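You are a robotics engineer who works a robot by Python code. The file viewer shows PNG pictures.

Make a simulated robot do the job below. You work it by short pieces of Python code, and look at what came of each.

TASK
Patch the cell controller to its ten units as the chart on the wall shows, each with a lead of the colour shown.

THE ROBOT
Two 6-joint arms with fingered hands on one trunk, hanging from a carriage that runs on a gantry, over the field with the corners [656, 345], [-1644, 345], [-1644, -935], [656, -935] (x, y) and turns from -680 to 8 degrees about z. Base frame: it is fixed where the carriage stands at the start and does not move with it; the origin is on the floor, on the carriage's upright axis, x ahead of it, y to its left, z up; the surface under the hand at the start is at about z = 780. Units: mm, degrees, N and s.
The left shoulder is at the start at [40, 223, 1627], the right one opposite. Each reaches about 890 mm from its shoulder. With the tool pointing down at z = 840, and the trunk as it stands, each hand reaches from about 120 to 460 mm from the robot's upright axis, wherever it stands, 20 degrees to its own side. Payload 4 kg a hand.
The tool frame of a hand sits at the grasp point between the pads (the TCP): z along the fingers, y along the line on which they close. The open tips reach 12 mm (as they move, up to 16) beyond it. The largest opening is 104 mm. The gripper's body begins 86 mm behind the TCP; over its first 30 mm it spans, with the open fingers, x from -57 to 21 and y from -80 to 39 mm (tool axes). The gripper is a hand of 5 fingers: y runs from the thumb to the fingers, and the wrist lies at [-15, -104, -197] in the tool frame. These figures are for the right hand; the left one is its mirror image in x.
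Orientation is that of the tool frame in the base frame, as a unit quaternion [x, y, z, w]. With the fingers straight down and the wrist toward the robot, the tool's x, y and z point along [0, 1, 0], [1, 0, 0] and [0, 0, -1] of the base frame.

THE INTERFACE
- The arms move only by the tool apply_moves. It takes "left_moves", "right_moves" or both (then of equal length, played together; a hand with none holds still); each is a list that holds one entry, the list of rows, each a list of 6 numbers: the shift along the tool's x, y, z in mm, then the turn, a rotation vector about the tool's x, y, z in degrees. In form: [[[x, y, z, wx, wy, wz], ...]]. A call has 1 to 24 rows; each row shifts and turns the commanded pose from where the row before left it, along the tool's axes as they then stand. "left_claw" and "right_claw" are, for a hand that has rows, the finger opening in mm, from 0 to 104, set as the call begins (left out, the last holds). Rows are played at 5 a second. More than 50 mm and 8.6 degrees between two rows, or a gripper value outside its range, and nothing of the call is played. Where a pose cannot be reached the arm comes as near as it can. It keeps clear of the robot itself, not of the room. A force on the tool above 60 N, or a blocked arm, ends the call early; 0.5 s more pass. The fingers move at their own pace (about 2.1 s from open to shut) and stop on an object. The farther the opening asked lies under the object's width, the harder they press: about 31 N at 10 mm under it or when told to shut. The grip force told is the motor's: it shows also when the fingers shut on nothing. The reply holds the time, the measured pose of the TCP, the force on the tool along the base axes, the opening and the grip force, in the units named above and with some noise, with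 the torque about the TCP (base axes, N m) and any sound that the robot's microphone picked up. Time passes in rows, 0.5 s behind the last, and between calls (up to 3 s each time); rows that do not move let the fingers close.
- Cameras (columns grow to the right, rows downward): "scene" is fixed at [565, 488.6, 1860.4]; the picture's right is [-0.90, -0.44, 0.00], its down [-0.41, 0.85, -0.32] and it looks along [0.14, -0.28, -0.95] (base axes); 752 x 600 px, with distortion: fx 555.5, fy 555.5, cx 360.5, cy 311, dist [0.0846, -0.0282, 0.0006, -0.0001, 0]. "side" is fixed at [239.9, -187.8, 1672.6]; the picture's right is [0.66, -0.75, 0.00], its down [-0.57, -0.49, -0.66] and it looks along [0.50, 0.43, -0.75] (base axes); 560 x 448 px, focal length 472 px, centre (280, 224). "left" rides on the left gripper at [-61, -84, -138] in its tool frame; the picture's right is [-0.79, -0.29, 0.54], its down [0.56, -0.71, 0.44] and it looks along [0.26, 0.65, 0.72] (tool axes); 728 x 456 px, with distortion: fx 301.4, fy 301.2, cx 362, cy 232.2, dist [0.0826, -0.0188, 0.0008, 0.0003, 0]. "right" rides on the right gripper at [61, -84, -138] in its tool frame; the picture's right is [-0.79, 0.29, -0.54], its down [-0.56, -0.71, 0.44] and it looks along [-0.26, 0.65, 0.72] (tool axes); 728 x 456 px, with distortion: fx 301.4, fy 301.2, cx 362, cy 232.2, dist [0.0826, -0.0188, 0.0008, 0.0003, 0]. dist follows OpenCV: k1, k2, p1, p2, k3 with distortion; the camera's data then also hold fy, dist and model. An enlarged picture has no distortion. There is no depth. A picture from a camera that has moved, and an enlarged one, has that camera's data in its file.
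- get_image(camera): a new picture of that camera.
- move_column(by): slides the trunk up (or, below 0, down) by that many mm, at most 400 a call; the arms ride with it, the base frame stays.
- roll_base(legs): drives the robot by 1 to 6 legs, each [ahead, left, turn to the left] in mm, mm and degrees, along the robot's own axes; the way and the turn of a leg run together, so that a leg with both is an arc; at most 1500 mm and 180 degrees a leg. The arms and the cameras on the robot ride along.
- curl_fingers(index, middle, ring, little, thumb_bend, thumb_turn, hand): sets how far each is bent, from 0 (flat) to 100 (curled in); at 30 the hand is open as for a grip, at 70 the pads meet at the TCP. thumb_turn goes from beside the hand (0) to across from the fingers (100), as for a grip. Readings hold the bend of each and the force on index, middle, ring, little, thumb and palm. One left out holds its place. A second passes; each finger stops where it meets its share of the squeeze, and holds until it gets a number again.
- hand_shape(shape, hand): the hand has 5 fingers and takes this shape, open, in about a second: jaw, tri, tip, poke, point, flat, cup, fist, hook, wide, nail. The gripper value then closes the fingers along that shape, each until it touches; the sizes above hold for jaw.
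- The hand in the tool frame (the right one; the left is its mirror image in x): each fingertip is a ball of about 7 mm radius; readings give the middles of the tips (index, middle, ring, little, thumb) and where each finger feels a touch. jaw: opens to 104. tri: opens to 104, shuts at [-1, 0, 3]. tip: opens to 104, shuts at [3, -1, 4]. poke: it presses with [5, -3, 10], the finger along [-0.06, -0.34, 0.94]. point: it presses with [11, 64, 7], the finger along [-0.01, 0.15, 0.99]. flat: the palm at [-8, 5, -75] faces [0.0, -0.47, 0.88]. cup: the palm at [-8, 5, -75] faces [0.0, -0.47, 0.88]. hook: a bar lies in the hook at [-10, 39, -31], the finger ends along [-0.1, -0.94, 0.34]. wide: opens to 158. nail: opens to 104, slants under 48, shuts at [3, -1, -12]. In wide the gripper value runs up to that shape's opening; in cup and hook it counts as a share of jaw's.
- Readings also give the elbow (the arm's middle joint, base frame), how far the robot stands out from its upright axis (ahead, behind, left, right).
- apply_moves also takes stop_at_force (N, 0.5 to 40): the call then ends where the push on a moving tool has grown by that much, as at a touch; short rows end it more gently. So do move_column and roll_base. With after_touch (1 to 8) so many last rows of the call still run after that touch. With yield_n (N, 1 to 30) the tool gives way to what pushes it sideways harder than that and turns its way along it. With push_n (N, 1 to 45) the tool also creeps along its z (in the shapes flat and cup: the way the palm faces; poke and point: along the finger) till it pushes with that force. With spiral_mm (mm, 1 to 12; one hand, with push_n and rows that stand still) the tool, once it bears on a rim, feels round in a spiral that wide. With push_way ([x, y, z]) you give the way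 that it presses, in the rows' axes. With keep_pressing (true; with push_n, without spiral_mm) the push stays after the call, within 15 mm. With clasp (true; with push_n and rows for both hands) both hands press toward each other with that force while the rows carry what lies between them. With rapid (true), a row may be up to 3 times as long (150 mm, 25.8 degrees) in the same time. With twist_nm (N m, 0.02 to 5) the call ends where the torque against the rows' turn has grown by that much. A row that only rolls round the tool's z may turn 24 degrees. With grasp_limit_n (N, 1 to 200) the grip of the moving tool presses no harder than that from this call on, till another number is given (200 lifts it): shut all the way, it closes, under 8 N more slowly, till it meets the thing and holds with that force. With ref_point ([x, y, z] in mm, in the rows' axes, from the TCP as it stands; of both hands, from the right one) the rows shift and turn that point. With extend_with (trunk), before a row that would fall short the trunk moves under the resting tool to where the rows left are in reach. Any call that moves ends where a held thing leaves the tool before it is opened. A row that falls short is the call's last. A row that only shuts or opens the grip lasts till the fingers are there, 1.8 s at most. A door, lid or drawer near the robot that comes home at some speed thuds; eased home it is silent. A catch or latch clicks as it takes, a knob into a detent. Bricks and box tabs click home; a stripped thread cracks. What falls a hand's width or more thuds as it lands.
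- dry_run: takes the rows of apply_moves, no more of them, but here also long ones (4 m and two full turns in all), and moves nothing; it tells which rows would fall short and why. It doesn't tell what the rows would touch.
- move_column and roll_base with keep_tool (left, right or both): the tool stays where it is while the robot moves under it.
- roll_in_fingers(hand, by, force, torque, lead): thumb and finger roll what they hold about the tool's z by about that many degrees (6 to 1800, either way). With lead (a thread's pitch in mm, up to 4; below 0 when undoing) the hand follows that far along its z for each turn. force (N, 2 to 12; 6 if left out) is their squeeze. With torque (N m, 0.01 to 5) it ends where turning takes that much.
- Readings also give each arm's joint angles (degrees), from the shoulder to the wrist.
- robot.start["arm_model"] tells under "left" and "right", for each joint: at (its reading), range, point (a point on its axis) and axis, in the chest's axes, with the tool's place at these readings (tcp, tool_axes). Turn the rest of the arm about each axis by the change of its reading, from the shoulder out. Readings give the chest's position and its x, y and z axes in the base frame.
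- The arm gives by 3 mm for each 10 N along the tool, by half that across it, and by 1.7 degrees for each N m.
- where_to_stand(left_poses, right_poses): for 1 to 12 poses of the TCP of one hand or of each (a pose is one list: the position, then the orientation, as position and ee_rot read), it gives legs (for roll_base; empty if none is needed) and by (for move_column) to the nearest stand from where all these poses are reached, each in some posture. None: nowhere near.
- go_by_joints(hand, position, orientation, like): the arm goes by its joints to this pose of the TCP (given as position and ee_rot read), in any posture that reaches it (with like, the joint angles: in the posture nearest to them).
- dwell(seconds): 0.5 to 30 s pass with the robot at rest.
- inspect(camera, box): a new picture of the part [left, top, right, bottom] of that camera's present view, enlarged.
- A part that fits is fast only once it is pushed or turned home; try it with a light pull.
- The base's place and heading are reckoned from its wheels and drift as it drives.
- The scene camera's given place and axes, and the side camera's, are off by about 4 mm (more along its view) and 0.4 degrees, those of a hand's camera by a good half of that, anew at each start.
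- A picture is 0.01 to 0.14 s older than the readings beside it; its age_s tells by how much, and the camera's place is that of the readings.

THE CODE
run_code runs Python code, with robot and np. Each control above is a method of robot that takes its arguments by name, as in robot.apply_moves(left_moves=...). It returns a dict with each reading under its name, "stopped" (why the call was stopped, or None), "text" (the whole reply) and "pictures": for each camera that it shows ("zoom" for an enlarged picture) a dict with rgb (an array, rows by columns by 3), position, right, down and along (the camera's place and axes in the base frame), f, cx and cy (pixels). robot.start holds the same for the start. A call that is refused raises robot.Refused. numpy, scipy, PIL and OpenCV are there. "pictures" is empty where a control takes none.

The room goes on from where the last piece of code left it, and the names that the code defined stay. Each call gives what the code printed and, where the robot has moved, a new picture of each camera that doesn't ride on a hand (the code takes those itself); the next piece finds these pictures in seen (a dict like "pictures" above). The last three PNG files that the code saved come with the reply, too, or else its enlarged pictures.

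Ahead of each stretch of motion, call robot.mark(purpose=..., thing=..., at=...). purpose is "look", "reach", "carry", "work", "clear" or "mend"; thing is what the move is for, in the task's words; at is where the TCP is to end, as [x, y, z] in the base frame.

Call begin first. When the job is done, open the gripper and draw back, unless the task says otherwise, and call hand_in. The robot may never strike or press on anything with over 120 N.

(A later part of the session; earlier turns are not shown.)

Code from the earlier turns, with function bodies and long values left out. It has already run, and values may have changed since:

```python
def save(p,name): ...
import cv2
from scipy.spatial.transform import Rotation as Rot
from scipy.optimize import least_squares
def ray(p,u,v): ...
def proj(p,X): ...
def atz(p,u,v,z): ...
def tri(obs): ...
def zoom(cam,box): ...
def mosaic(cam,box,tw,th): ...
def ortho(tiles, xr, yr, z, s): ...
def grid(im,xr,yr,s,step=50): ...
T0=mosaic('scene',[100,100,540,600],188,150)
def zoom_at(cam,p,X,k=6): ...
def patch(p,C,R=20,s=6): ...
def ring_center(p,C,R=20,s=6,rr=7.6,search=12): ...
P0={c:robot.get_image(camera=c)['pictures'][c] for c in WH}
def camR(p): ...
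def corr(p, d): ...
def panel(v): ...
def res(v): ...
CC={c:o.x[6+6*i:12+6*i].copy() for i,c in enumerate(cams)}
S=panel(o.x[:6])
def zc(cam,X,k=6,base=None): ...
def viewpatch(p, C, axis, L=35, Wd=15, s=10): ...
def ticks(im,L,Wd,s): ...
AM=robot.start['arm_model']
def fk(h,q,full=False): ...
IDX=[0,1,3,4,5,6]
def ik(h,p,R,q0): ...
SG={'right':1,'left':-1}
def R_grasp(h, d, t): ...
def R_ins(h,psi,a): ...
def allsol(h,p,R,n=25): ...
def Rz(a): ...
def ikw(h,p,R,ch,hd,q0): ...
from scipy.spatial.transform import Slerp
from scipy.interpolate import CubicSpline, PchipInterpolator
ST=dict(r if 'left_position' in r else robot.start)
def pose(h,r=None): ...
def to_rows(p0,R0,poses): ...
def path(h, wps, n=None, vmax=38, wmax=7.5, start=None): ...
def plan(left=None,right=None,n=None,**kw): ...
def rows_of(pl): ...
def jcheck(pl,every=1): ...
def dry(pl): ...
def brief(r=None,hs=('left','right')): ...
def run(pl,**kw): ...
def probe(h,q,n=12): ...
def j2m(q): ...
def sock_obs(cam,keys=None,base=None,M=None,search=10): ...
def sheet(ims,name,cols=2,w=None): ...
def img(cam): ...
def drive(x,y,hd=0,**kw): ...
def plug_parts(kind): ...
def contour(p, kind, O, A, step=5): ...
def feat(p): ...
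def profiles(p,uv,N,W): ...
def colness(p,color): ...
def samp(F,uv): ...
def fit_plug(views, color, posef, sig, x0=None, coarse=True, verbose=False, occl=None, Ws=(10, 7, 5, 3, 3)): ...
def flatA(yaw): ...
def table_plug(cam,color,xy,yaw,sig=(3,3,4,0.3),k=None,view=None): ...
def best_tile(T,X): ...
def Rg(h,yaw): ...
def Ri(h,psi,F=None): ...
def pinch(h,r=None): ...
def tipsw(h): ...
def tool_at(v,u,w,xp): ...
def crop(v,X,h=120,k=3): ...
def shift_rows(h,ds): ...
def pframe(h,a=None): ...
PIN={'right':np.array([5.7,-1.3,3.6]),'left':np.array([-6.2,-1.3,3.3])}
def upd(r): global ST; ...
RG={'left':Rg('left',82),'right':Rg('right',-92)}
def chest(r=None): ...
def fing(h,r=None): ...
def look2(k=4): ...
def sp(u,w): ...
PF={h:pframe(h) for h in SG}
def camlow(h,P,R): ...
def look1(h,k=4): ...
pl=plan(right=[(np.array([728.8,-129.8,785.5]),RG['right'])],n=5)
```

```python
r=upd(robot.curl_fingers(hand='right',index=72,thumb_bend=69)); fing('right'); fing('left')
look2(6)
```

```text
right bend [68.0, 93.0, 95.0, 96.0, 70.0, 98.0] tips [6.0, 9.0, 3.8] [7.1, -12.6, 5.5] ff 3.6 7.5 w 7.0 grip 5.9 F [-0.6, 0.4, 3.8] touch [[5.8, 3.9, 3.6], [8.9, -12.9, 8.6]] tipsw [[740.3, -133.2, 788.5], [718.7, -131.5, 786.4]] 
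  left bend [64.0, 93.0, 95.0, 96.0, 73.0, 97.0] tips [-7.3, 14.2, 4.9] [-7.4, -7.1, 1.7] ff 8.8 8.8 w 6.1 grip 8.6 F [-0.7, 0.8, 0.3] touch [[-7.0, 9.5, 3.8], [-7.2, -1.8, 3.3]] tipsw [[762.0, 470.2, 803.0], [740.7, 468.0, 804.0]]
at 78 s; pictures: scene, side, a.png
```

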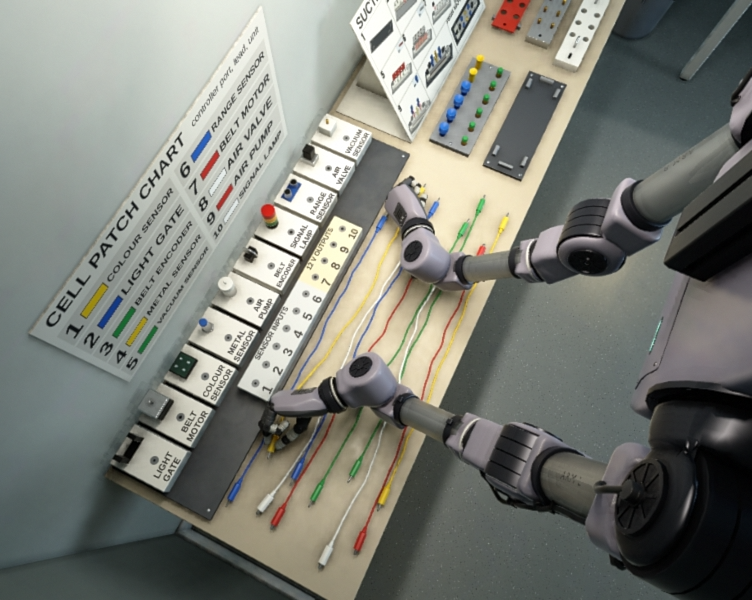

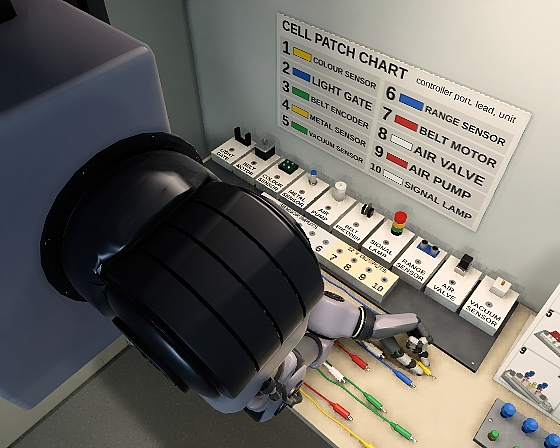

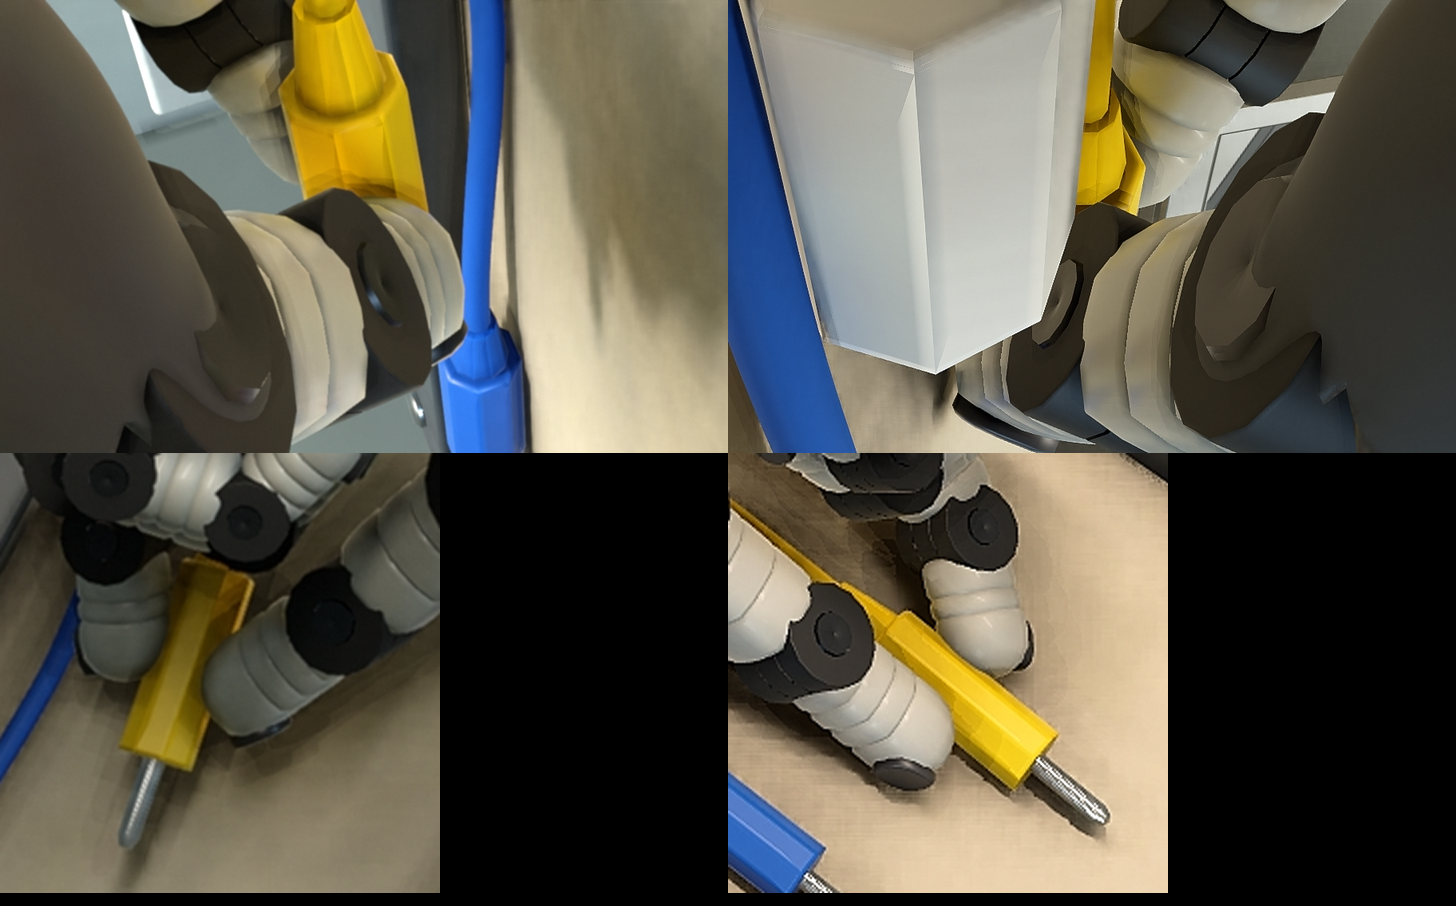

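```python
robot.mark(purpose='carry',thing='yellow lead to port 1 and the colour sensor',at=[729,-130,810])
r=upd(robot.apply_moves(right_moves=shift_rows('right',[[0,0,3],[0,0,5],[0,0,7],[0,0,5]]))); fing('right'); fing('left')
look1('right',6)
```

```text
right bend [68.0, 93.0, 95.0, 96.0, 70.0, 97.0] tips [6.0, 9.0, 3.8] [7.1, -12.6, 5.5] ff 3.9 5.2 w 7.2 grip 4.6 F [0.2, -0.3, 2.1] touch [[7.4, 4.3, 4.8], [8.4, -10.1, 7.2]] tipsw [[739.8, -132.1, 789.6], [718.2, -130.4, 787.5]] stopped in row 2 (right hand): the held thing left the tool; the commanded pose is now the measured one
  left bend [64.0, 93.0, 95.0, 96.0, 73.0, 97.0] tips [-7.3, 14.2, 4.9] [-7.4, -7.1, 1.7] ff 8.9 8.9 w 6.1 grip 9.4 F [-0.1, -0.1, -0.5] touch [[-7.6, 8.9, 4.0], [-7.0, -2.3, 3.5]] tipsw [[761.8, 470.4, 802.9], [740.5, 468.2, 803.9]] stopped in row 2 (right hand): the held thing left the tool; the commanded pose is now the measured one
at 79 s; pictures: scene, side, a.png
```

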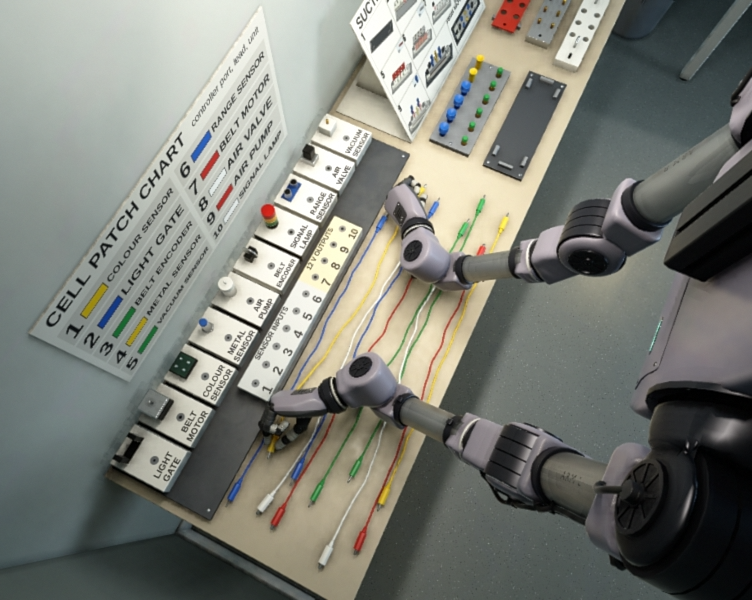

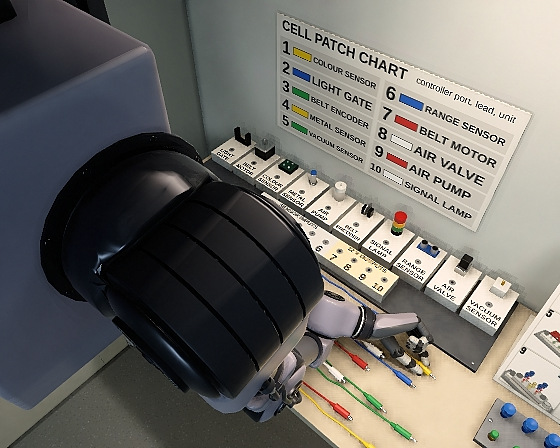

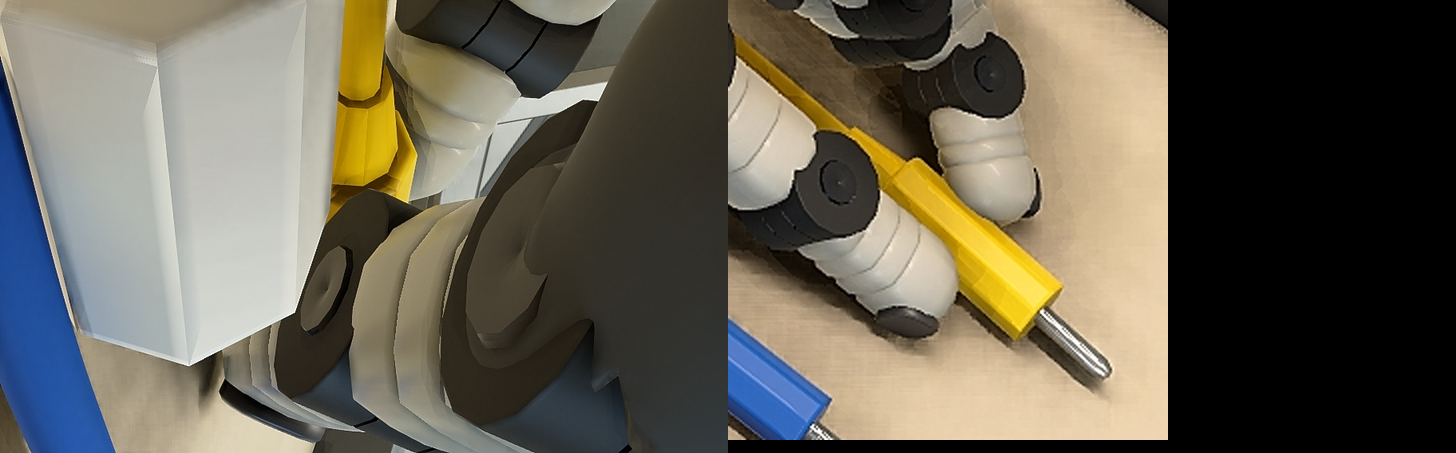

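```python
r=upd(robot.apply_moves(right_moves=shift_rows('right',[[0,0,4],[0,0,6],[0,0,7],[0,0,5]]))); fing('right')
look1('right',6)
```

```text
right bend [68.0, 93.0, 95.0, 96.0, 70.0, 96.0] tips [6.0, 9.0, 3.8] [7.8, -12.8, 4.2] ff 3.6 3.5 w 7.2 grip 3.9 F [0.2, -0.2, -0.6] touch [[6.4, 3.7, 5.1], [7.5, -7.3, 5.9]] tipsw [[738.0, -131.7, 810.6], [716.4, -128.5, 808.4]]
at 80 s; pictures: scene, side, a.png
```

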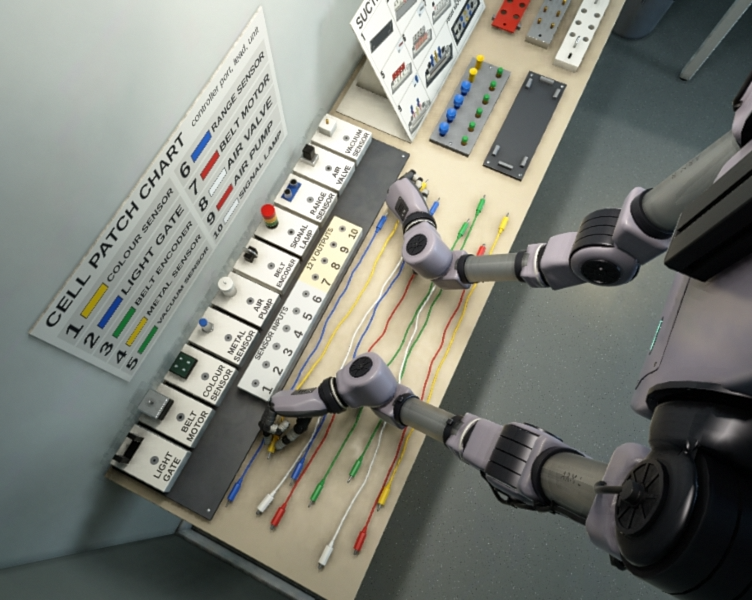

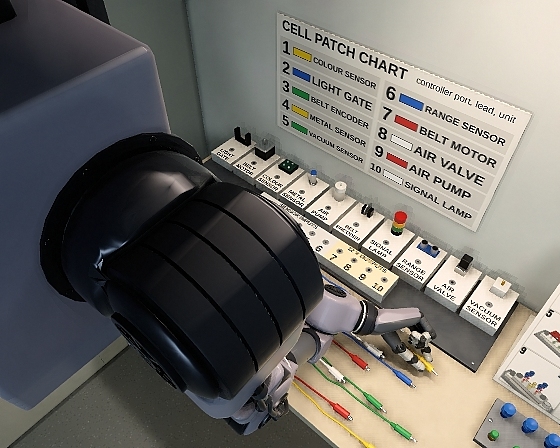

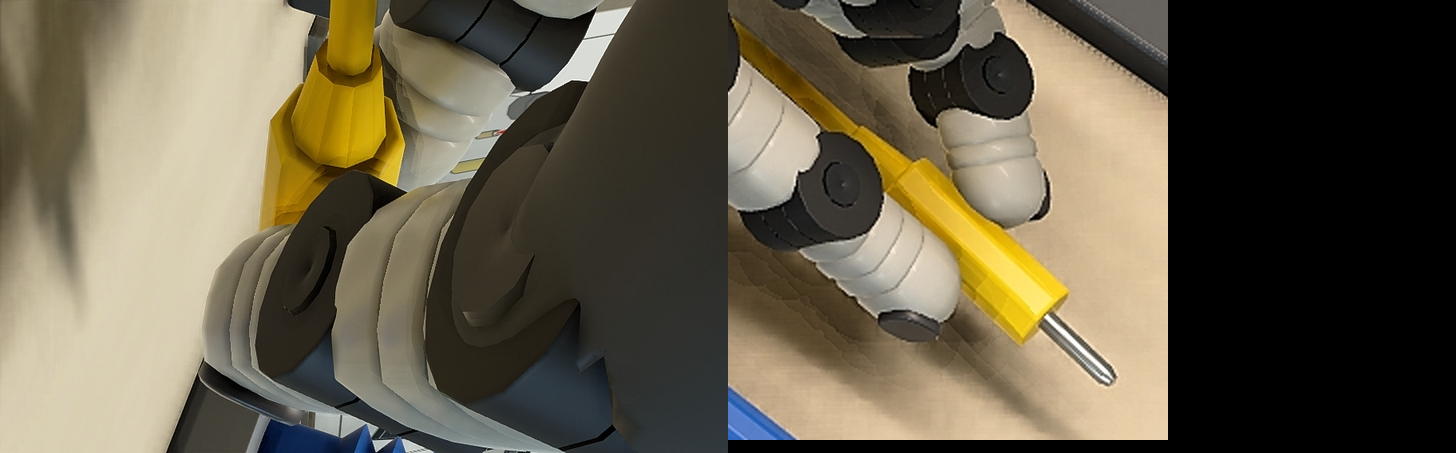

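```python
r=upd(robot.curl_fingers(hand='right',index=75,thumb_bend=70,thumb_turn=96)); fing('right'); fing('left')
look1('right',6)
```

```text
right bend [72.0, 93.0, 95.0, 96.0, 69.0, 100.0] tips [6.0, 3.8, 1.3] [3.7, -9.3, 3.5] ff 0.1 0.0 w 0.0 grip 0.0 F [0.1, -0.2, -0.2] touch [] tipsw [[733.3, -129.2, 811.8], [719.9, -130.6, 812.7]] 
  left bend [64.0, 93.0, 95.0, 96.0, 73.0, 97.0] tips [-7.3, 14.2, 4.9] [-7.4, -7.1, 1.7] ff 9.0 8.9 w 6.1 grip 8.7 F [-0.4, 0.0, -0.1] touch [[-7.7, 9.1, 3.9], [-7.5, -2.3, 2.8]] tipsw [[761.7, 470.2, 802.9], [740.4, 468.0, 803.9]]
at 82 s; pictures: scene, side, a.png
```

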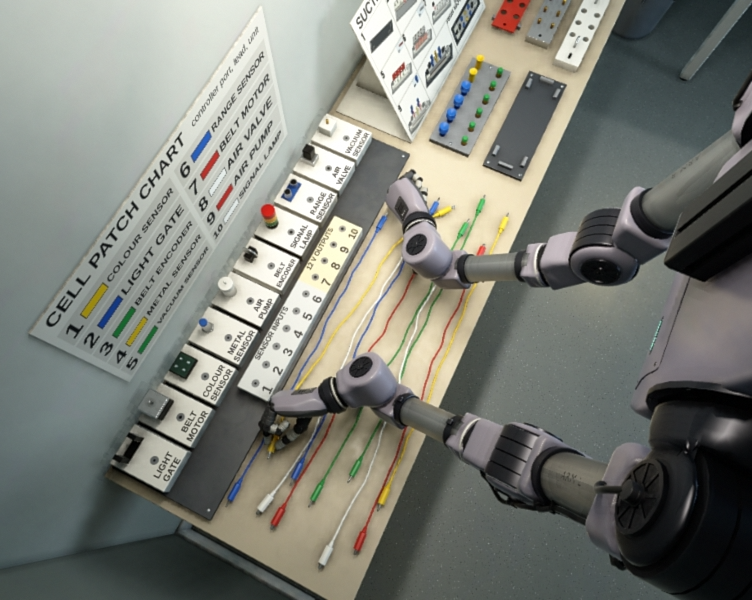

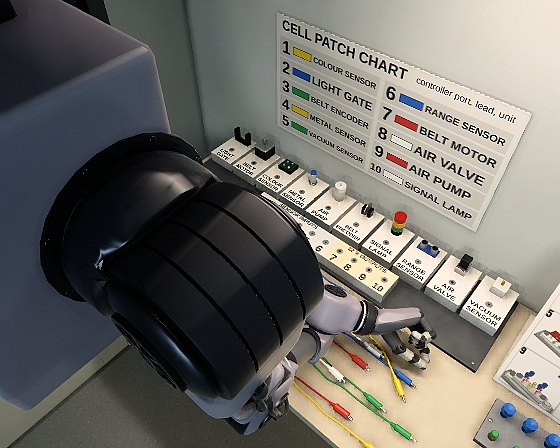

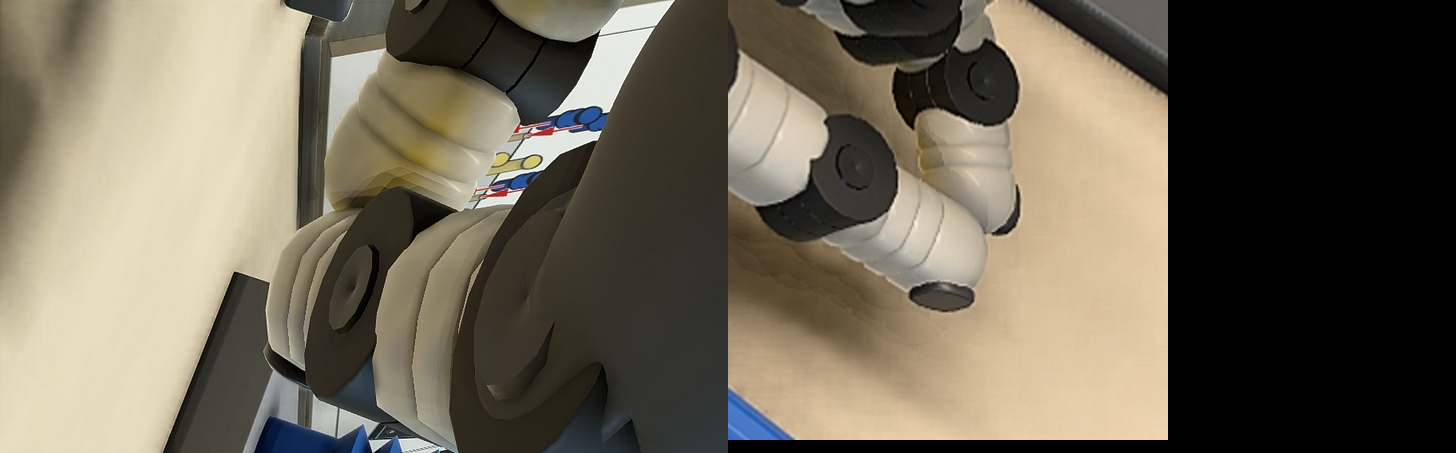

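```python
T0c=[corr(t,CC['scene']) for t in T0]
RS=4.0; RX=(780,1000); RY=(-230,650); ZS=822.1
REF=ortho(T0c,RX,RY,ZS,RS); REFg=cv2.GaussianBlur(REF.astype(np.float32).mean(2),(0,0),0.8)
def rpix(X): return np.array([(RY[1]-X[1])*RS,(RX[1]-X[0])*RS])
FE=[]
for k,C in S.items():
    FE.append((k,C.copy(),10.5))
    if k[0]=='p': FE.append((k+'n',C+[-23,0,0],10))
    else:
        for dy in (-20,0,20): FE.append((k+'t%d'%dy,C+[-27,dy,0],13))
for y in (325,295,265,240,125,95,65,45): FE.append(('c%d'%y,np.array([852.,y,822]),7.5))
im=REF.copy()
for k,C,h in FE:
    c=rpix(C); cv2.rectangle(im,(int(c[0]-h*RS),int(c[1]-h*RS)),(int(c[0]+h*RS),int(c[1]+h*RS)),(255,0,255),1)
sheet([im[:,:1760],im[:,1760:]],'a.png',1,w=1300)
v=zc('side',(680,-100,790),5); v2=zc('scene',(680,-100,790),6); sheet([v,v2],'b.png')
```

```text
at 82 s; pictures: a.png, b.png
```

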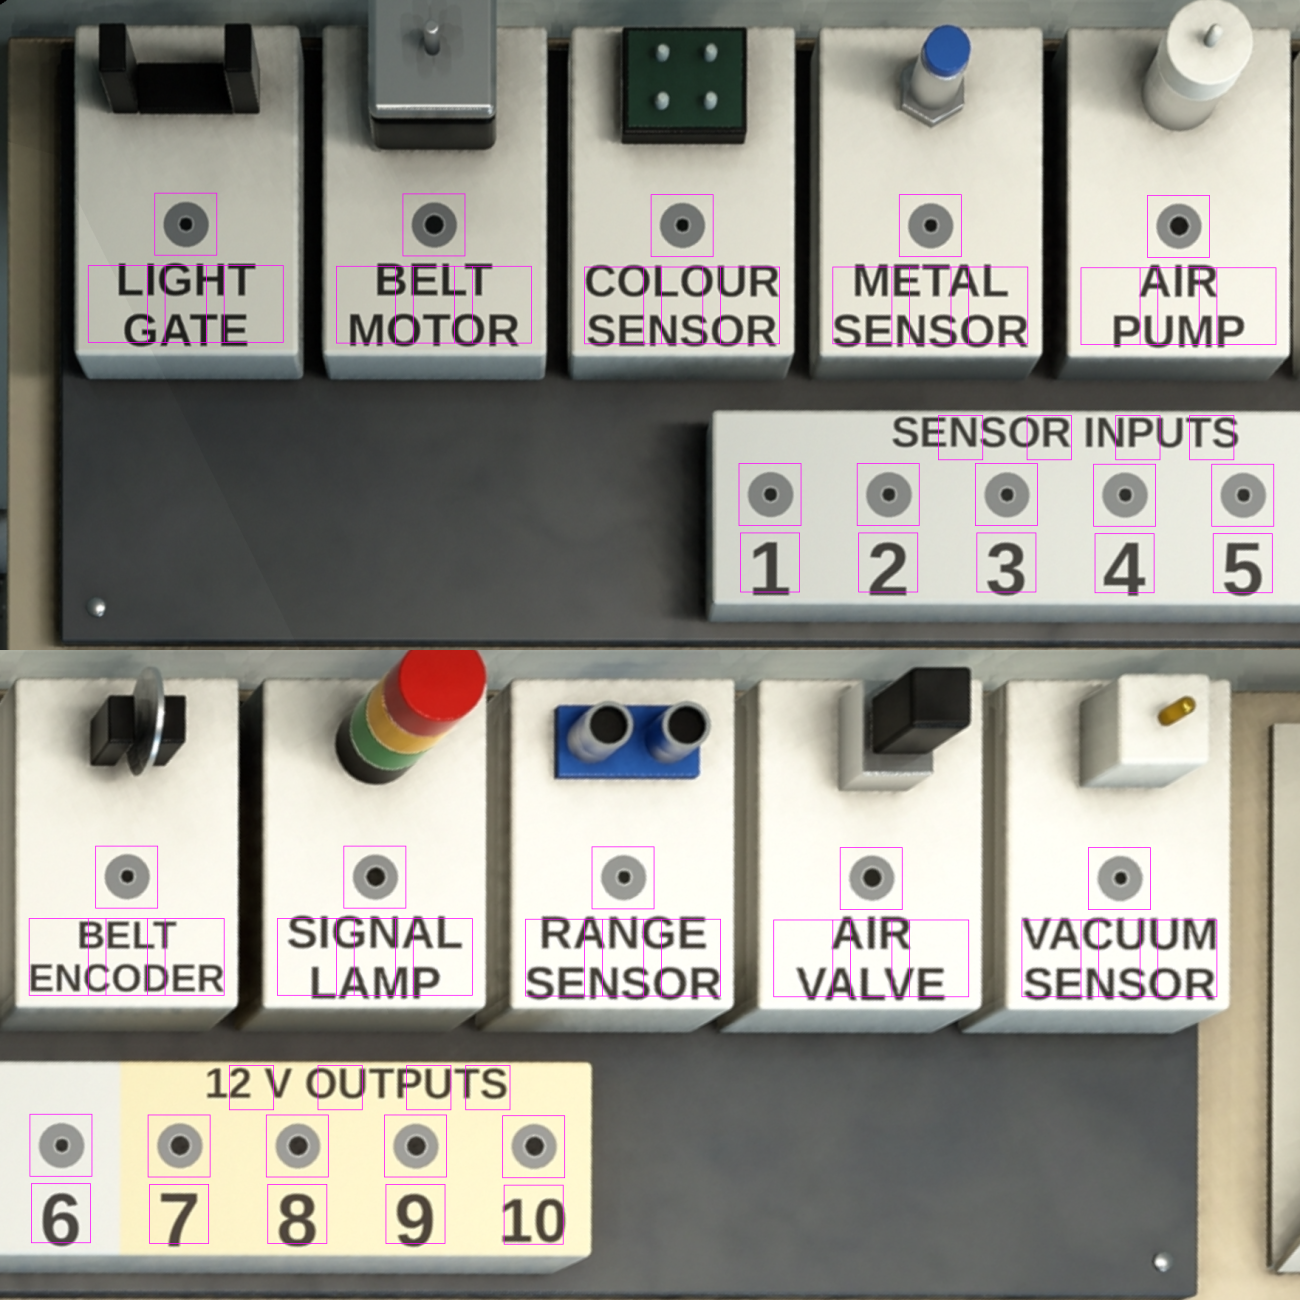

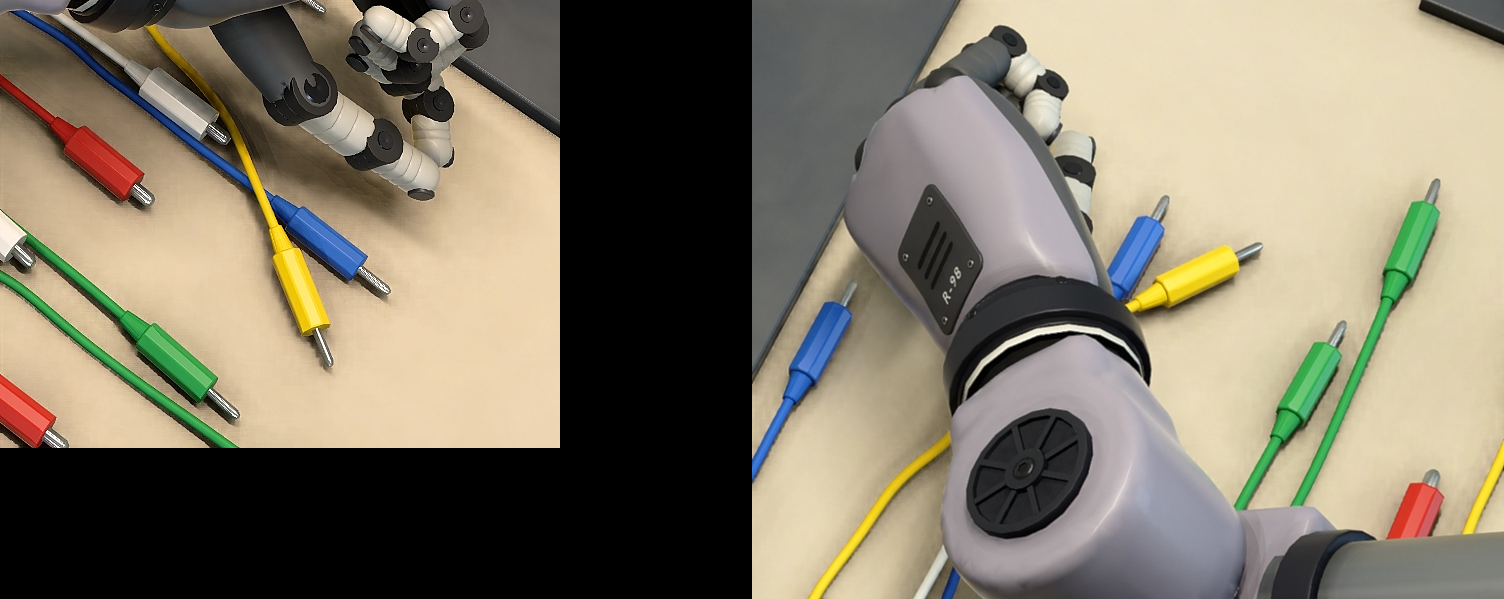

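```python
def camtool(h):
    s=SG[h]; p=P0[h]; pp,RR=pose(h,robot.start); return RR.T@(np.array(p['position'])-pp),RR.T@camR(p)
CT={h:camtool(h) for h in SG}
def predcam(h,P,R):
    q={k:v for k,v in P0[h].items() if k!='rgb'}; q['position']=P-R@PIN[h]+R@CT[h][0]; q['right'],q['down'],q['along']=(R@CT[h][1]).T; return q
def qsol(h,P,R,ch,hd=0,q0=None):
    q,e,m=ikw(h,P-R@PIN[h],R,np.array(ch,float),hd,q0 if q0 is not None else [5,0,0,60,-40,-35,80]); return '%s j2m %.1f err %.1f'%(q[IDX].round(0),j2m(q),e)
ch2=(415,171,1432.6)
for psi in (25,35,45):
    print(psi,[qsol('left',S['COLOUR SENSOR']+[0,0,z],Ri('left',psi),ch2) for z in (19,70)])
for P,psi in [((800,-20,900),50),((800,0,900),65),((760,-30,900),45)]:
    R=Ri('right',psi); c=predcam('right',np.array(P,float),R); print(P,psi,qsol('right',np.array(P,float),R,ch2),c['position'],proj(c,S['COLOUR SENSOR']+[0,0,20]))
```

```text
25 ['[ -1.  -9.  72. -53. -41. 103.] j2m 2.6 err 0.0', '[ -2. -11.  84. -47. -48.  92.] j2m 0.3 err 0.0']
35 ['[ -2.  -7.  75. -42. -36.  88.] j2m 4.8 err 0.0', '[ -4.  -9.  88. -36. -44.  78.] j2m 2.9 err 0.0']
45 ['[ -2.  -4.  78. -27. -33.  70.] j2m 7.2 err 0.0', '[ -4.  -6.  90. -22. -43.  62.] j2m 6.0 err 0.0']
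(800, -20, 900) 50 [-24. -18. 109. -22. -38.  47.] j2m -7.0 err 0.0 [ 724.97   24.79 1047.74] [2770.51 -198.62]
(800, 0, 900) 65 [-23. -14. 112.  -3. -43.  25.] j2m -3.5 err 0.0 [ 715.93   23.84 1047.74] [-272.68  225.62]
(760, -30, 900) 45 [-31. -19. 112. -28. -34.  54.] j2m -9.1 err 0.0 [ 689.15   21.16 1047.74] [5840.22 -765.61]
at 82 s; pictures: none, as the robot has not moved
```

```python
from scipy.optimize import minimize
def wpose(h,q,ch,hd=0):
    p,R,pts=fk(h,q,True); M=Rz(hd); R=M@R; return M@p+np.array(ch)+R@PIN[h],R,[M@x+np.array(ch) for x in pts]
def observer(h,target,ch,hd,qref,dmin=270,zmin=900,w=1.0,ysep=230,elev=22):
    target=np.array(target,float); s=SG[h]; rg=np.array(AM[h]['range'])[IDX]
    def f(x):
        q=np.zeros(7); q[IDX]=x; P,R,pts=wpose(h,q,ch,hd); c=predcam(h,P,R); v=target-c['position']; d=np.linalg.norm(v); v/=d
        al=v@c['along']; u=s*(v@c['right'])/max(al,0.05); vv=(v@c['down'])/max(al,0.05)
        el=np.degrees(np.arcsin(-v[2])); rl=lambda t:max(t,0)
        return np.r_[(x-np.array(qref)[IDX])*np.array([1,1,1,.6,.8,.6])*w/40, rl(-0.95-u)*12,rl(u+0.35)*12,rl(abs(vv)-0.55)*12,rl(0.5-al)*20,(d-dmin)/70,(el-elev)/9,
                     rl(zmin-P[2])/4,rl(zmin+10-c['position'][2])/4,rl(P[0]-860)/8,rl(3-j2m(q))*1.0,rl(ysep-s*(target[1]-P[1]))/8,rl(22+q[5])/3,rl(30-q[3])/3]
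    o=least_squares(f,np.array(qref)[IDX],bounds=(rg[:,0]+5,rg[:,1]-5)); q=np.zeros(7); q[IDX]=o.x; P,R,pts=wpose(h,q,ch,hd); c=predcam(h,P,R)
    print('observer',h,q[IDX].round(0),'pinch',P.round(0),'cam',c['position'].round(0),'uv',proj(c,target).round(0),'dist %.0f'%np.linalg.norm(target-c['position']),'pin dir',R@PF[h][:,0],'cost %.1f'%o.cost)
    return P,R,q
for qr in ([5,-3,0,60,0,-35,30],ST['right_joint angles']):
    Po,Ro,qo=observer('right',S['COLOUR SENSOR']+[0,0,15],ch2,0,qr)
```

```text
observer right [ 15.  -9.  49. -94. -90.  64.] pinch [ 861. -188.  947.] cam [898. -22. 931.] uv [377. 241.] dist 451 pin dir [-0.67 -0.74 -0.06] cost 454.9
observer right [   5.   -9.   51. -119.  -96.  138.] pinch [ 861. -151.  991.] cam [872.  19. 970.] uv [377. 241.] dist 425 pin dir [-0.11 -0.91 -0.4 ] cost 452.8
at 82 s; pictures: none, as the robot has not moved
```

```python
def observer(h,target,ch,hd,qref,dmin=270,zmin=900,w=1.0,ysep=200,elev=22,xmax=860):
    target=np.array(target,float); s=SG[h]; rg=np.array(AM[h]['range'])[IDX]
    def f(x):
        q=np.zeros(7); q[IDX]=x; P,R,pts=wpose(h,q,ch,hd); c=predcam(h,P,R); v=target-c['position']; d=np.linalg.norm(v); v/=d
        al=v@c['along']; u=s*np.arctan2(v@c['right'],al); vv=np.arctan2(v@c['down'],abs(al))
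        el=np.degrees(np.arcsin(-v[2])); rl=lambda t:max(t,0)
        return np.r_[(x-np.array(qref)[IDX])*np.array([1,1,1,.6,.8,.6])*w/40, rl(-0.76-u)*25,rl(u+0.33)*25,rl(abs(vv)-0.5)*25,(d-dmin)/70,(el-elev)/9,
                     rl(zmin-P[2])/4,rl(zmin+10-c['position'][2])/4,rl(P[0]-xmax)/8,rl(3-j2m(q))*1.0,rl(ysep-s*(target[1]-P[1]))/8,rl(22+q[5])/3,rl(30-q[3])/3]
    best=None
    for x0 in (np.array(qref)[IDX],[5,-5,70,40,-45,0],[5,-5,70,70,-45,-40],[10,0,70,30,-50,30]):
        o=least_squares(f,np.clip(x0,rg[:,0]+6,rg[:,1]-6),bounds=(rg[:,0]+5,rg[:,1]-5),max_nfev=60)
        if best is None or o.cost<best.cost: best=o
    o=best; q=np.zeros(7); q[IDX]=o.x; P,R,pts=wpose(h,q,ch,hd); c=predcam(h,P,R)
    print('observer',h,q[IDX].round(0),'pinch',P.round(0),'cam',c['position'].round(0),'uv',proj(c,target).round(0),'dist %.0f'%np.linalg.norm(target-c['position']),'pin dir',R@PF[h][:,0],'cost %.1f'%o.cost)
    return P,R,q
for qr in ([5,-3,0,60,0,-35,30],ST['right_joint angles']):
    Po,Ro,qo=observer('right',S['COLOUR SENSOR']+[0,0,15],ch2,0,qr)
```

```text
observer right [ 25. -11.  46.  49. -97.  47.] pinch [805. 220. 900.] cam [920. 115. 972.] uv [173.  79.] dist 333 pin dir [-0.89  0.45  0.03] cost 1.7
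observer right [  27.  -11.   47.   41. -101.   57.] pinch [812. 207. 900.] cam [937. 116. 974.] uv [100. 102.] dist 333 pin dir [-0.89  0.45  0.06] cost 3.3
at 82 s; pictures: none, as the robot has not moved
```

```python
def observer(h,target,ch,hd,qref,dmin=270,zmin=900,w=1.0,ysep=200,elev=25,xmax=860,extra=None):
    target=np.array(target,float); s=SG[h]; rg=np.array(AM[h]['range'])[IDX]
    def f(x):
        q=np.zeros(7); q[IDX]=x; P,R,pts=wpose(h,q,ch,hd); c=predcam(h,P,R); v=target-c['position']; d=np.linalg.norm(v); v/=d
        al=v@c['along']; u=s*np.arctan2(v@c['right'],al); vv=np.arctan2(v@c['down'],abs(al))
        el=np.degrees(np.arcsin(-v[2])); rl=lambda t:max(t,0)
        return np.r_[(x-np.array(qref)[IDX])*np.array([1,1,1,.6,.8,.6])*w/40, rl(-0.76-u)*25,rl(u+0.33)*25,rl(abs(vv)-0.5)*25,(d-dmin)/90,(el-elev)/10,
                     rl(zmin-P[2])/4,rl(zmin+10-c['position'][2])/4,rl(P[0]-xmax)/8,rl(3-j2m(q))*1.0,rl(ysep-s*(target[1]-P[1]))/8,rl(22+q[5])/3,rl(30-q[3])/3,
                     rl(-70-q[5])/3,rl(pts[6][0]-840)/8,rl(pts[3][1]-680)/8,rl(pts[6][1]-680)/8,rl(P[1]-690)/8,rl(zmin+50-pts[6][2])/8,(extra(P,R) if extra else 0)]
    best=None
    for x0 in (np.array(qref)[IDX],[5,-5,70,40,-45,0],[5,-5,70,70,-45,-40],[10,0,70,30,-50,30]):
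        o=least_squares(f,np.clip(x0,rg[:,0]+6,rg[:,1]-6),bounds=(rg[:,0]+5,rg[:,1]-5),max_nfev=60)
        if best is None or o.cost<best.cost: best=o
    o=best; q=np.zeros(7); q[IDX]=o.x; P,R,pts=wpose(h,q,ch,hd); c=predcam(h,P,R)
    print('observer',h,q[IDX].round(0),'pinch',P.round(0),'cam',c['position'].round(0),'wrist',pts[6].round(0),'uv',proj(c,target).round(0),'dist %.0f'%np.linalg.norm(target-c['position']),'pin dir',R@PF[h][:,0],'cost %.1f'%o.cost)
    return P,R,q
for qr in ([5,-3,0,60,0,-35,30],ST['right_joint angles']):
    Po,Ro,qo=observer('right',S['COLOUR SENSOR']+[0,0,15],ch2,0,qr)
```

```text
observer right [  7.  -9.  76.  53. -70.  30.] pinch [860. 194. 900.] cam [ 866.   66. 1013.] wrist [837.  30. 950.] uv [259. 244.] dist 399 pin dir [-0.52  0.71 -0.47] cost 1.7
observer right [  6.  -9.  76.  52. -70.  35.] pinch [861. 194. 900.] cam [ 869.   63. 1011.] wrist [834.  30. 950.] uv [258. 247.] dist 400 pin dir [-0.53  0.74 -0.42] cost 4.1
at 82 s; pictures: none, as the robot has not moved
```

```python
def jway(h,P,R,qg=None,n=6,bump=0,ch=None,hd=None,start=None):
    # waypoints whose orientation follows a straight line in joint space, position a straight line with an upward bump
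    c0,h0=chest(); ch=c0 if ch is None else ch; hd=h0 if hd is None else hd
    q0=np.array(ST[h+'_joint angles']); P0_,R0=pinch(h),pose(h)[1]
    if start is not None:
        P0_,R0=start; q0,_,_=ikw(h,P0_-R0@PIN[h],R0,ch,hd,q0)
    q1,e,m=ikw(h,P-R@PIN[h],R,ch,hd,qg if qg is not None else q0); out=[]
    if e>0.5: print('IK error',h,e)
    Pa,Ra,_=wpose(h,q0,ch,hd)
    for t in np.linspace(0,1,n+1)[1:]:
        Pq,Rq,_=wpose(h,q0+(q1-q0)*t,ch,hd); Pl=P0_+(P-P0_)*t
        Pm=Pq+(P0_-Pa)*(1-t); Pm[2]=max(Pm[2],Pl[2]+bump*np.sin(np.pi*t))
        out.append((Pm,Rq))
    out[-1]=(np.array(P,float),R); return out
HP=np.array([[6,-1,4],[6,12,4],[6,-14,3],[8,24,-12],[9,34,-35],[3,-25,-16],[2,-37,-47],[-48,20,-38],[-45,-5,-42],[-28,24,-28],[-27,-3,-32],[-10,27,-24],[-10,0,-26],[-50,22,-75],[12,25,-70],[-50,-35,-115],[12,-40,-115],[64,-91,-146],[-15,-90,-170],[-15,-104,-197]],float)
HR=np.array([7,7,7,8,9,8,11,8,8,8,8,8,8,10,11,12,12,16,38,42.])
def handpts(h,p,R): return (HP*[SG[h],1,1])@R.T+p
def clear(pl):
    for h,ps in pl.items():
        A=np.array([handpts(h,p,R) for p,R in ps]); low=A[...,2]-HR
        over=(A[...,0]+HR>797)
        print(' ',h,'lowest %.0f'%low.min(),'lowest over panel %.0f'%(low[over].min() if over.any() else 9999),'max x %.0f'%(A[...,0]+HR).max(),'y %.0f..%.0f'%((A[...,1]-HR).min(),(A[...,1]+HR).max()))
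    if len(pl)==2:
        d=[np.min(np.linalg.norm(handpts('left',*a)[:,None]-handpts('right',*b)[None],axis=2)-HR[:,None]-HR[None]) for a,b in zip(pl['left'],pl['right'])]
        print('  hands apart %.0f; pinch distance max %.0f'%(min(d),max(np.linalg.norm(a[0]-b[0]) for a,b in zip(pl['left'],pl['right']))))
Po,Ro,qo=observer('right',S['COLOUR SENSOR']+[0,0,15],ch2,0,[5,-3,0,60,0,-35,30])
dxv=np.array([415-chest()[0][0],0,0]); print(dxv)
PL=S['COLOUR SENSOR']+[0,0,68]; RLi=Ri('left',38)
s1=(pinch('left')+[0,-5,25],pose('left')[1]); s2=(pinch('right')+[0,10,30],pose('right')[1])
wl=[s1]+jway('left',PL-dxv,RLi,[0,-5,0,80,-35,-40,80],bump=15,start=s1); wr=[s2]+jway('right',Po-dxv,Ro,qo,bump=35,start=s2)
pl=plan(left=wl,right=wr); dry(pl); clear(pl)
```

```text
observer right [  7.  -9.  76.  53. -70.  30.] pinch [860. 194. 900.] cam [ 866.   66. 1013.] wrist [837.  30. 950.] uv [259. 244.] dist 399 pin dir [-0.52  0.71 -0.47] cost 1.7
[116.6   0.    0. ]
  left 24 rows; end q [ -4.  -8.  88. -32. -43.  74.] margin 13 err 0.0 min|q6| 43 max step 5
  right 24 rows; end q [  7.  -9.  76.  53. -70.  30.] margin 7 err 0.0 min|q6| 58 max step 8
  dry: right hand would fall short: row 2, 3, 4, 5, 6, 7, 8, 9, 10, 11, 12, 13, 14, 15, 16, 24 (row 2: the arm would meet the robot's body; short by 12.0 mm and 2.0 degrees; another posture of the arm reaches the last pose; with extend_with the robot looks for a place from which the rows are in reach)
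left fingertips at the last pose, as now bent (base frame): [[817.0, 431.0, 890.0], [775.0, 439.0, 928.0], [758.0, 446.0, 928.0], [743.0, 455.0, 927.0], [803.0, 415.0, 892.0]]
right fingertips at the last pose, as now bent (base frame): [[748.0, 192.0, 897.0], [749.0, 141.0, 895.0], [739.0, 128.0, 886.0
  left lowest 811 lowest over panel 880 max x 826 y 258..511
  right lowest 822 lowest over panel 889 max x 799 y -155..203
  hands apart 160; pinch distance max 604
at 82 s; pictures: scene, side
```

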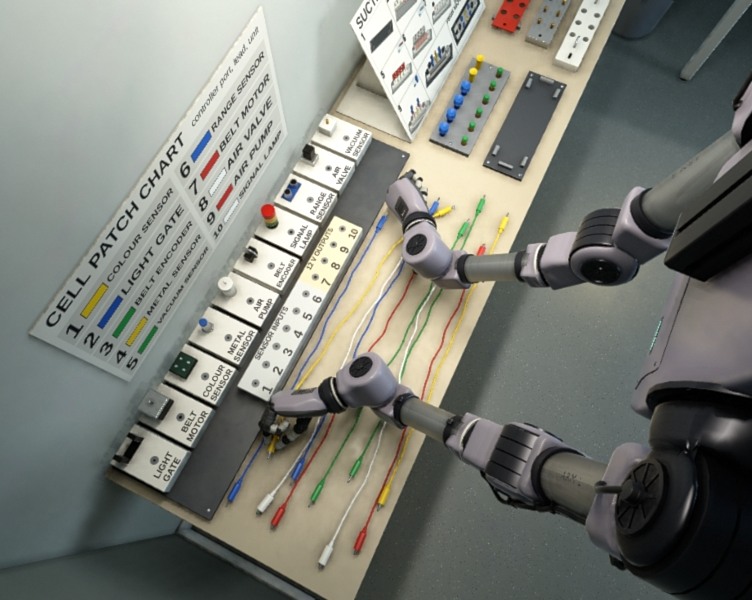

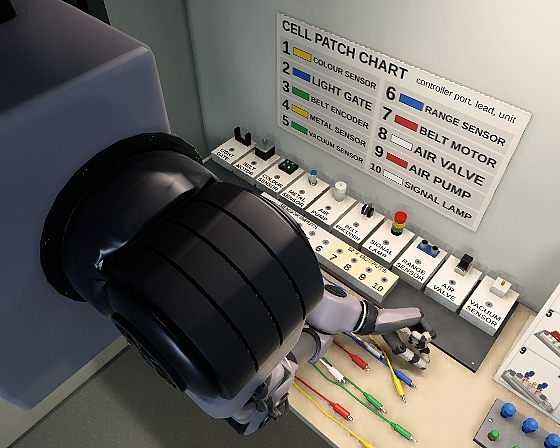

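```python
def jcurve(h,P,R,qg=None,bump=30,early=0.5,ch=None,hd=None,j2min=2.5,mid=None):
    c0,h0=chest(); ch=c0 if ch is None else ch; hd=h0 if hd is None else hd
    P0_,R0=pinch(h),pose(h)[1]; P=np.array(P,float)
    q0,_,_=ikw(h,P0_-R0@PIN[h],R0,ch,hd,ST[h+'_joint angles'])
    q1,e,m=ikw(h,P-R@PIN[h],R,ch,hd,qg if qg is not None else q0)
    if e>0.5 or j2m(q1)<1: print('!! end pose',h,'err %.1f j2m %.1f'%(e,j2m(q1)))
    ts=np.linspace(0,1,25); Ps=[];Rs=[]
    for t in ts:
        q=q0+(q1-q0)*t; Pq,Rq,_=wpose(h,q,ch,hd)
        if 0<t<1:
            lim_=min(j2min,j2m(q0)+8*t*2,j2m(q1)+8*(1-t)*2)
            q[1]+=max(0,lim_-j2m(q))
            zt=P0_[2]+(P[2]-P0_[2])*t+bump*np.sin(np.pi*t**early)
            xt=P0_[0]+(P[0]-P0_[0])*t+(0 if mid is None else mid*np.sin(np.pi*t))
            for it in range(4):
                Pq,Rq,_=wpose(h,q,ch,hd); J=np.zeros((2,2))
                for k,j in enumerate((0,3)):
                    qq=q.copy(); qq[j]+=0.5; J[:,k]=((wpose(h,qq,ch,hd)[0]-Pq)/0.5)[[0,2]]
                d=np.linalg.solve(J.T@J+0.05*np.eye(2),J.T@np.array([xt-Pq[0],zt-Pq[2]])); q[0]+=d[0]; q[3]+=d[1]
                q[1]+=max(0,lim_-j2m(q))
            Pq,Rq,_=wpose(h,q,ch,hd)
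        Ps.append(Pq); Rs.append(Rq)
    Ps[0],Rs[0],Ps[-1],Rs[-1]=P0_,R0,P,R
    return list(zip(Ps[1:],Rs[1:]))
def path(h,wps,n=None,vmax=40,wmax=7.6,start=None):
    p0,R0=start or pose(h); P=[p0+R0@PIN[h]]+[np.array(w[0],float) for w in wps]; Rs=[R0]+[w[1] for w in wps]
    L=[max(np.linalg.norm(P[i+1]-P[i])/vmax,np.degrees(Rot.from_matrix(Rs[i].T@Rs[i+1]).magnitude())/wmax,0.02) for i in range(len(wps))]
    s=np.r_[0,np.cumsum(L)]; sp=PchipInterpolator(s,np.array(P)); sl=Slerp(s,Rot.from_matrix(np.array(Rs)))
    N=n or max(int(np.ceil(s[-1]))+1,2)
    while True:
        w=np.ones(N)
        if N>=4: w[0]=w[-1]=0.5
        t=np.minimum(np.cumsum(w)/w.sum()*s[-1],s[-1]); out=[]
        for ti in t:
            R=sl(ti).as_matrix(); out.append((sp(ti)-R@PIN[h],R))
        rows=np.array(to_rows(p0,R0,out))
        if n or (np.linalg.norm(rows[:,:3],axis=1).max()<49 and np.linalg.norm(rows[:,3:],axis=1).max()<8.5): return out
        N+=1
Po2=Po+[0,-15,0]
pl=plan(left=jcurve('left',PL-dxv,RLi,[0,-5,0,80,-35,-40,80],bump=25),right=jcurve('right',Po2-dxv,Ro,qo,bump=45)); dry(pl); clear(pl)
print(np.array([p for p,R in pl['right']])[::3]); print(np.array([p for p,R in pl['left']])[::3])
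```

```text
left 22 rows; end q [ -4.  -8.  88. -32. -43.  74.] margin 15 err 0.0 min|q6| 43 max step 4
  right 22 rows; end q [  7.  -7.  76.  55. -71.  30.] margin 14 err 0.0 min|q6| 58 max step 8
  dry: every row is in reach
left fingertips at the last pose, as now bent (base frame): [[817.0, 431.0, 890.0], [774.0, 439.0, 928.0], [758.0, 447.0, 928.0], [743.0, 456.0, 927.0], [803.0, 415.0, 892.0]]
right fingertips at the last pose, as now bent (base frame): [[749.0, 177.0, 897.0], [749.0, 126.0, 895.0], [739.0, 113.0, 886.0], [729.0, 103.0, 876.0], [738.0, 177.0, 902.0]]
  left lowest 805 lowest over panel 858 max x 826 y 265..522
  right lowest 817 lowest over panel 889 max x 799 y -197..188
  hands apart 183; pinch distance max 653
[[ 729.14 -140.11  831.72]
 [ 729.6  -164.12  871.17]
 [ 730.59 -157.78  886.21]
 [ 732.29 -119.96  892.65]
 [ 734.88  -51.06  894.6 ]
 [ 738.01   33.64  894.7 ]
 [ 740.91  117.08  894.54]
 [ 742.61  174.35  894.95]]
[[748.07 472.67 819.74]
 [754.35 484.59 846.13]
 [761.69 488.71 859.52]
 [769.37 486.25 868.42]
 [777.4  477.55 875.02]
 [785.81 463.16 880.54]
 [794.63 443.76 885.77]
 [802.27 424.42 890.35]]
at 82 s; pictures: scene, side
```

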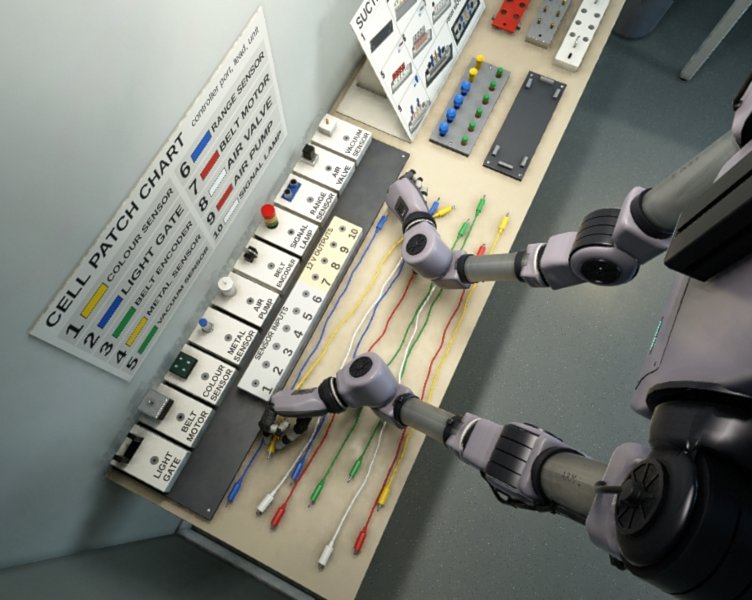

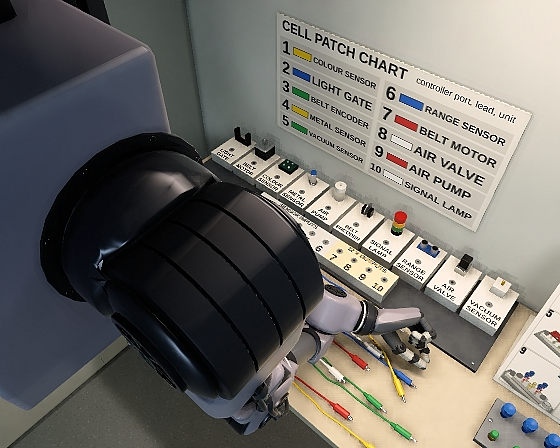

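```python
robot.mark(purpose='carry',thing='yellow lead, left plug to the colour sensor',at=PL.tolist())
r=run(pl); brief(); fing('left')
def drive(x,y,hd=0,**kw):
    (bx,by,_),bh=chest(); d=Rz(bh).T@np.array([x-bx,y-by,0])
    return upd(robot.roll_base(legs=[[float(d[0]),float(d[1]),float(hd-bh)]],**kw))
if not r['stopped']:
    r=drive(415,171); brief(); fing('left'); print(chest())
sheet([img('left'),img('right')],'a.png')
```

```text
t 86.6 stopped: None base [301.6, 171.0, -0.0] chest z 1432.6 {}
  left [801.9, 425.0, 890.5] F [-0.7, -0.2, -0.1] w 5.8 grip 8.4 tips [-7.3, 14.2, 4.9] [-7.4, -7.1, 1.7] ff [8.9, 0.0, 0.0, 0.0, 8.9, 0.0] q [ -4.  -8.  88. -32. -44.  74.]
  right [744.7, 174.7, 893.2] F [-0.4, -0.6, 0.5] w 0.0 grip 0.0 tips [6.0, 1.8, 0.9] [3.9, -11.1, 3.9] ff [0.0, 0.0, 0.0, 0.0, 0.0, 0.0] q [  7.  -7.  76.  54. -71.  30.]
  > left joints allow a turn about the tool's z of: [220.0, -120.0]
  > right joints allow a turn about the tool's z of: [90.0, -50.0]
  left bend [63.0, 93.0, 95.0, 96.0, 73.0, 98.0] tips [-7.3, 14.2, 4.9] [-7.4, -7.1, 1.7] ff 8.9 8.9 w 5.8 grip 8.4 F [-0.7, -0.2, -0.1] touch [[-7.0, 10.4, 4.3], [-6.9, -1.3, 2.9]] tipsw [[817.4, 431.1, 889.9], [803.5, 414.9, 892.1]] 
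t 88.1 stopped: None base [412.8, 169.1, -0.6] chest z 1431.6 {}
  left [917.8, 425.3, 892.1] F [-0.5, 0.0, 0.0] w 5.8 grip 8.7 tips [-7.3, 14.2, 4.9] [-7.4, -7.1, 1.7] ff [9.0, 0.1, 0.0, 0.1, 9.0, 0.1] q [ -4.  -8.  88. -32. -44.  74.]
  right [862.6, 176.7, 894.3] F [0.4, 0.8, 0.5] w 0.0 grip 0.1 tips [6.0, 1.8, 0.9] [3.9, -11.1, 3.9] ff [0.0, 0.0, 0.1, 0.1, 0.0, 0.0] q [  7.  -7.  76.  54. -71.  30.]
  left bend [63.0, 93.0, 95.0, 96.0, 73.0, 98.0] tips [-7.3, 14.2, 4.9] [-7.4, -7.1, 1.7] ff 9.0 9.0 w 5.8 grip 8.7 F [-0.5, 0.0, 0.0] touch [[-7.8, 10.1, 3.6], [-6.3, -1.4, 3.2]] tipsw [[933.3, 431.4, 891.5], [919.4, 415.2, 893.7]] 
(array([ 414.9,  169. , 1431.6]), -0.034377463582554155)
at 88 s; pictures: scene, side, a.png
```

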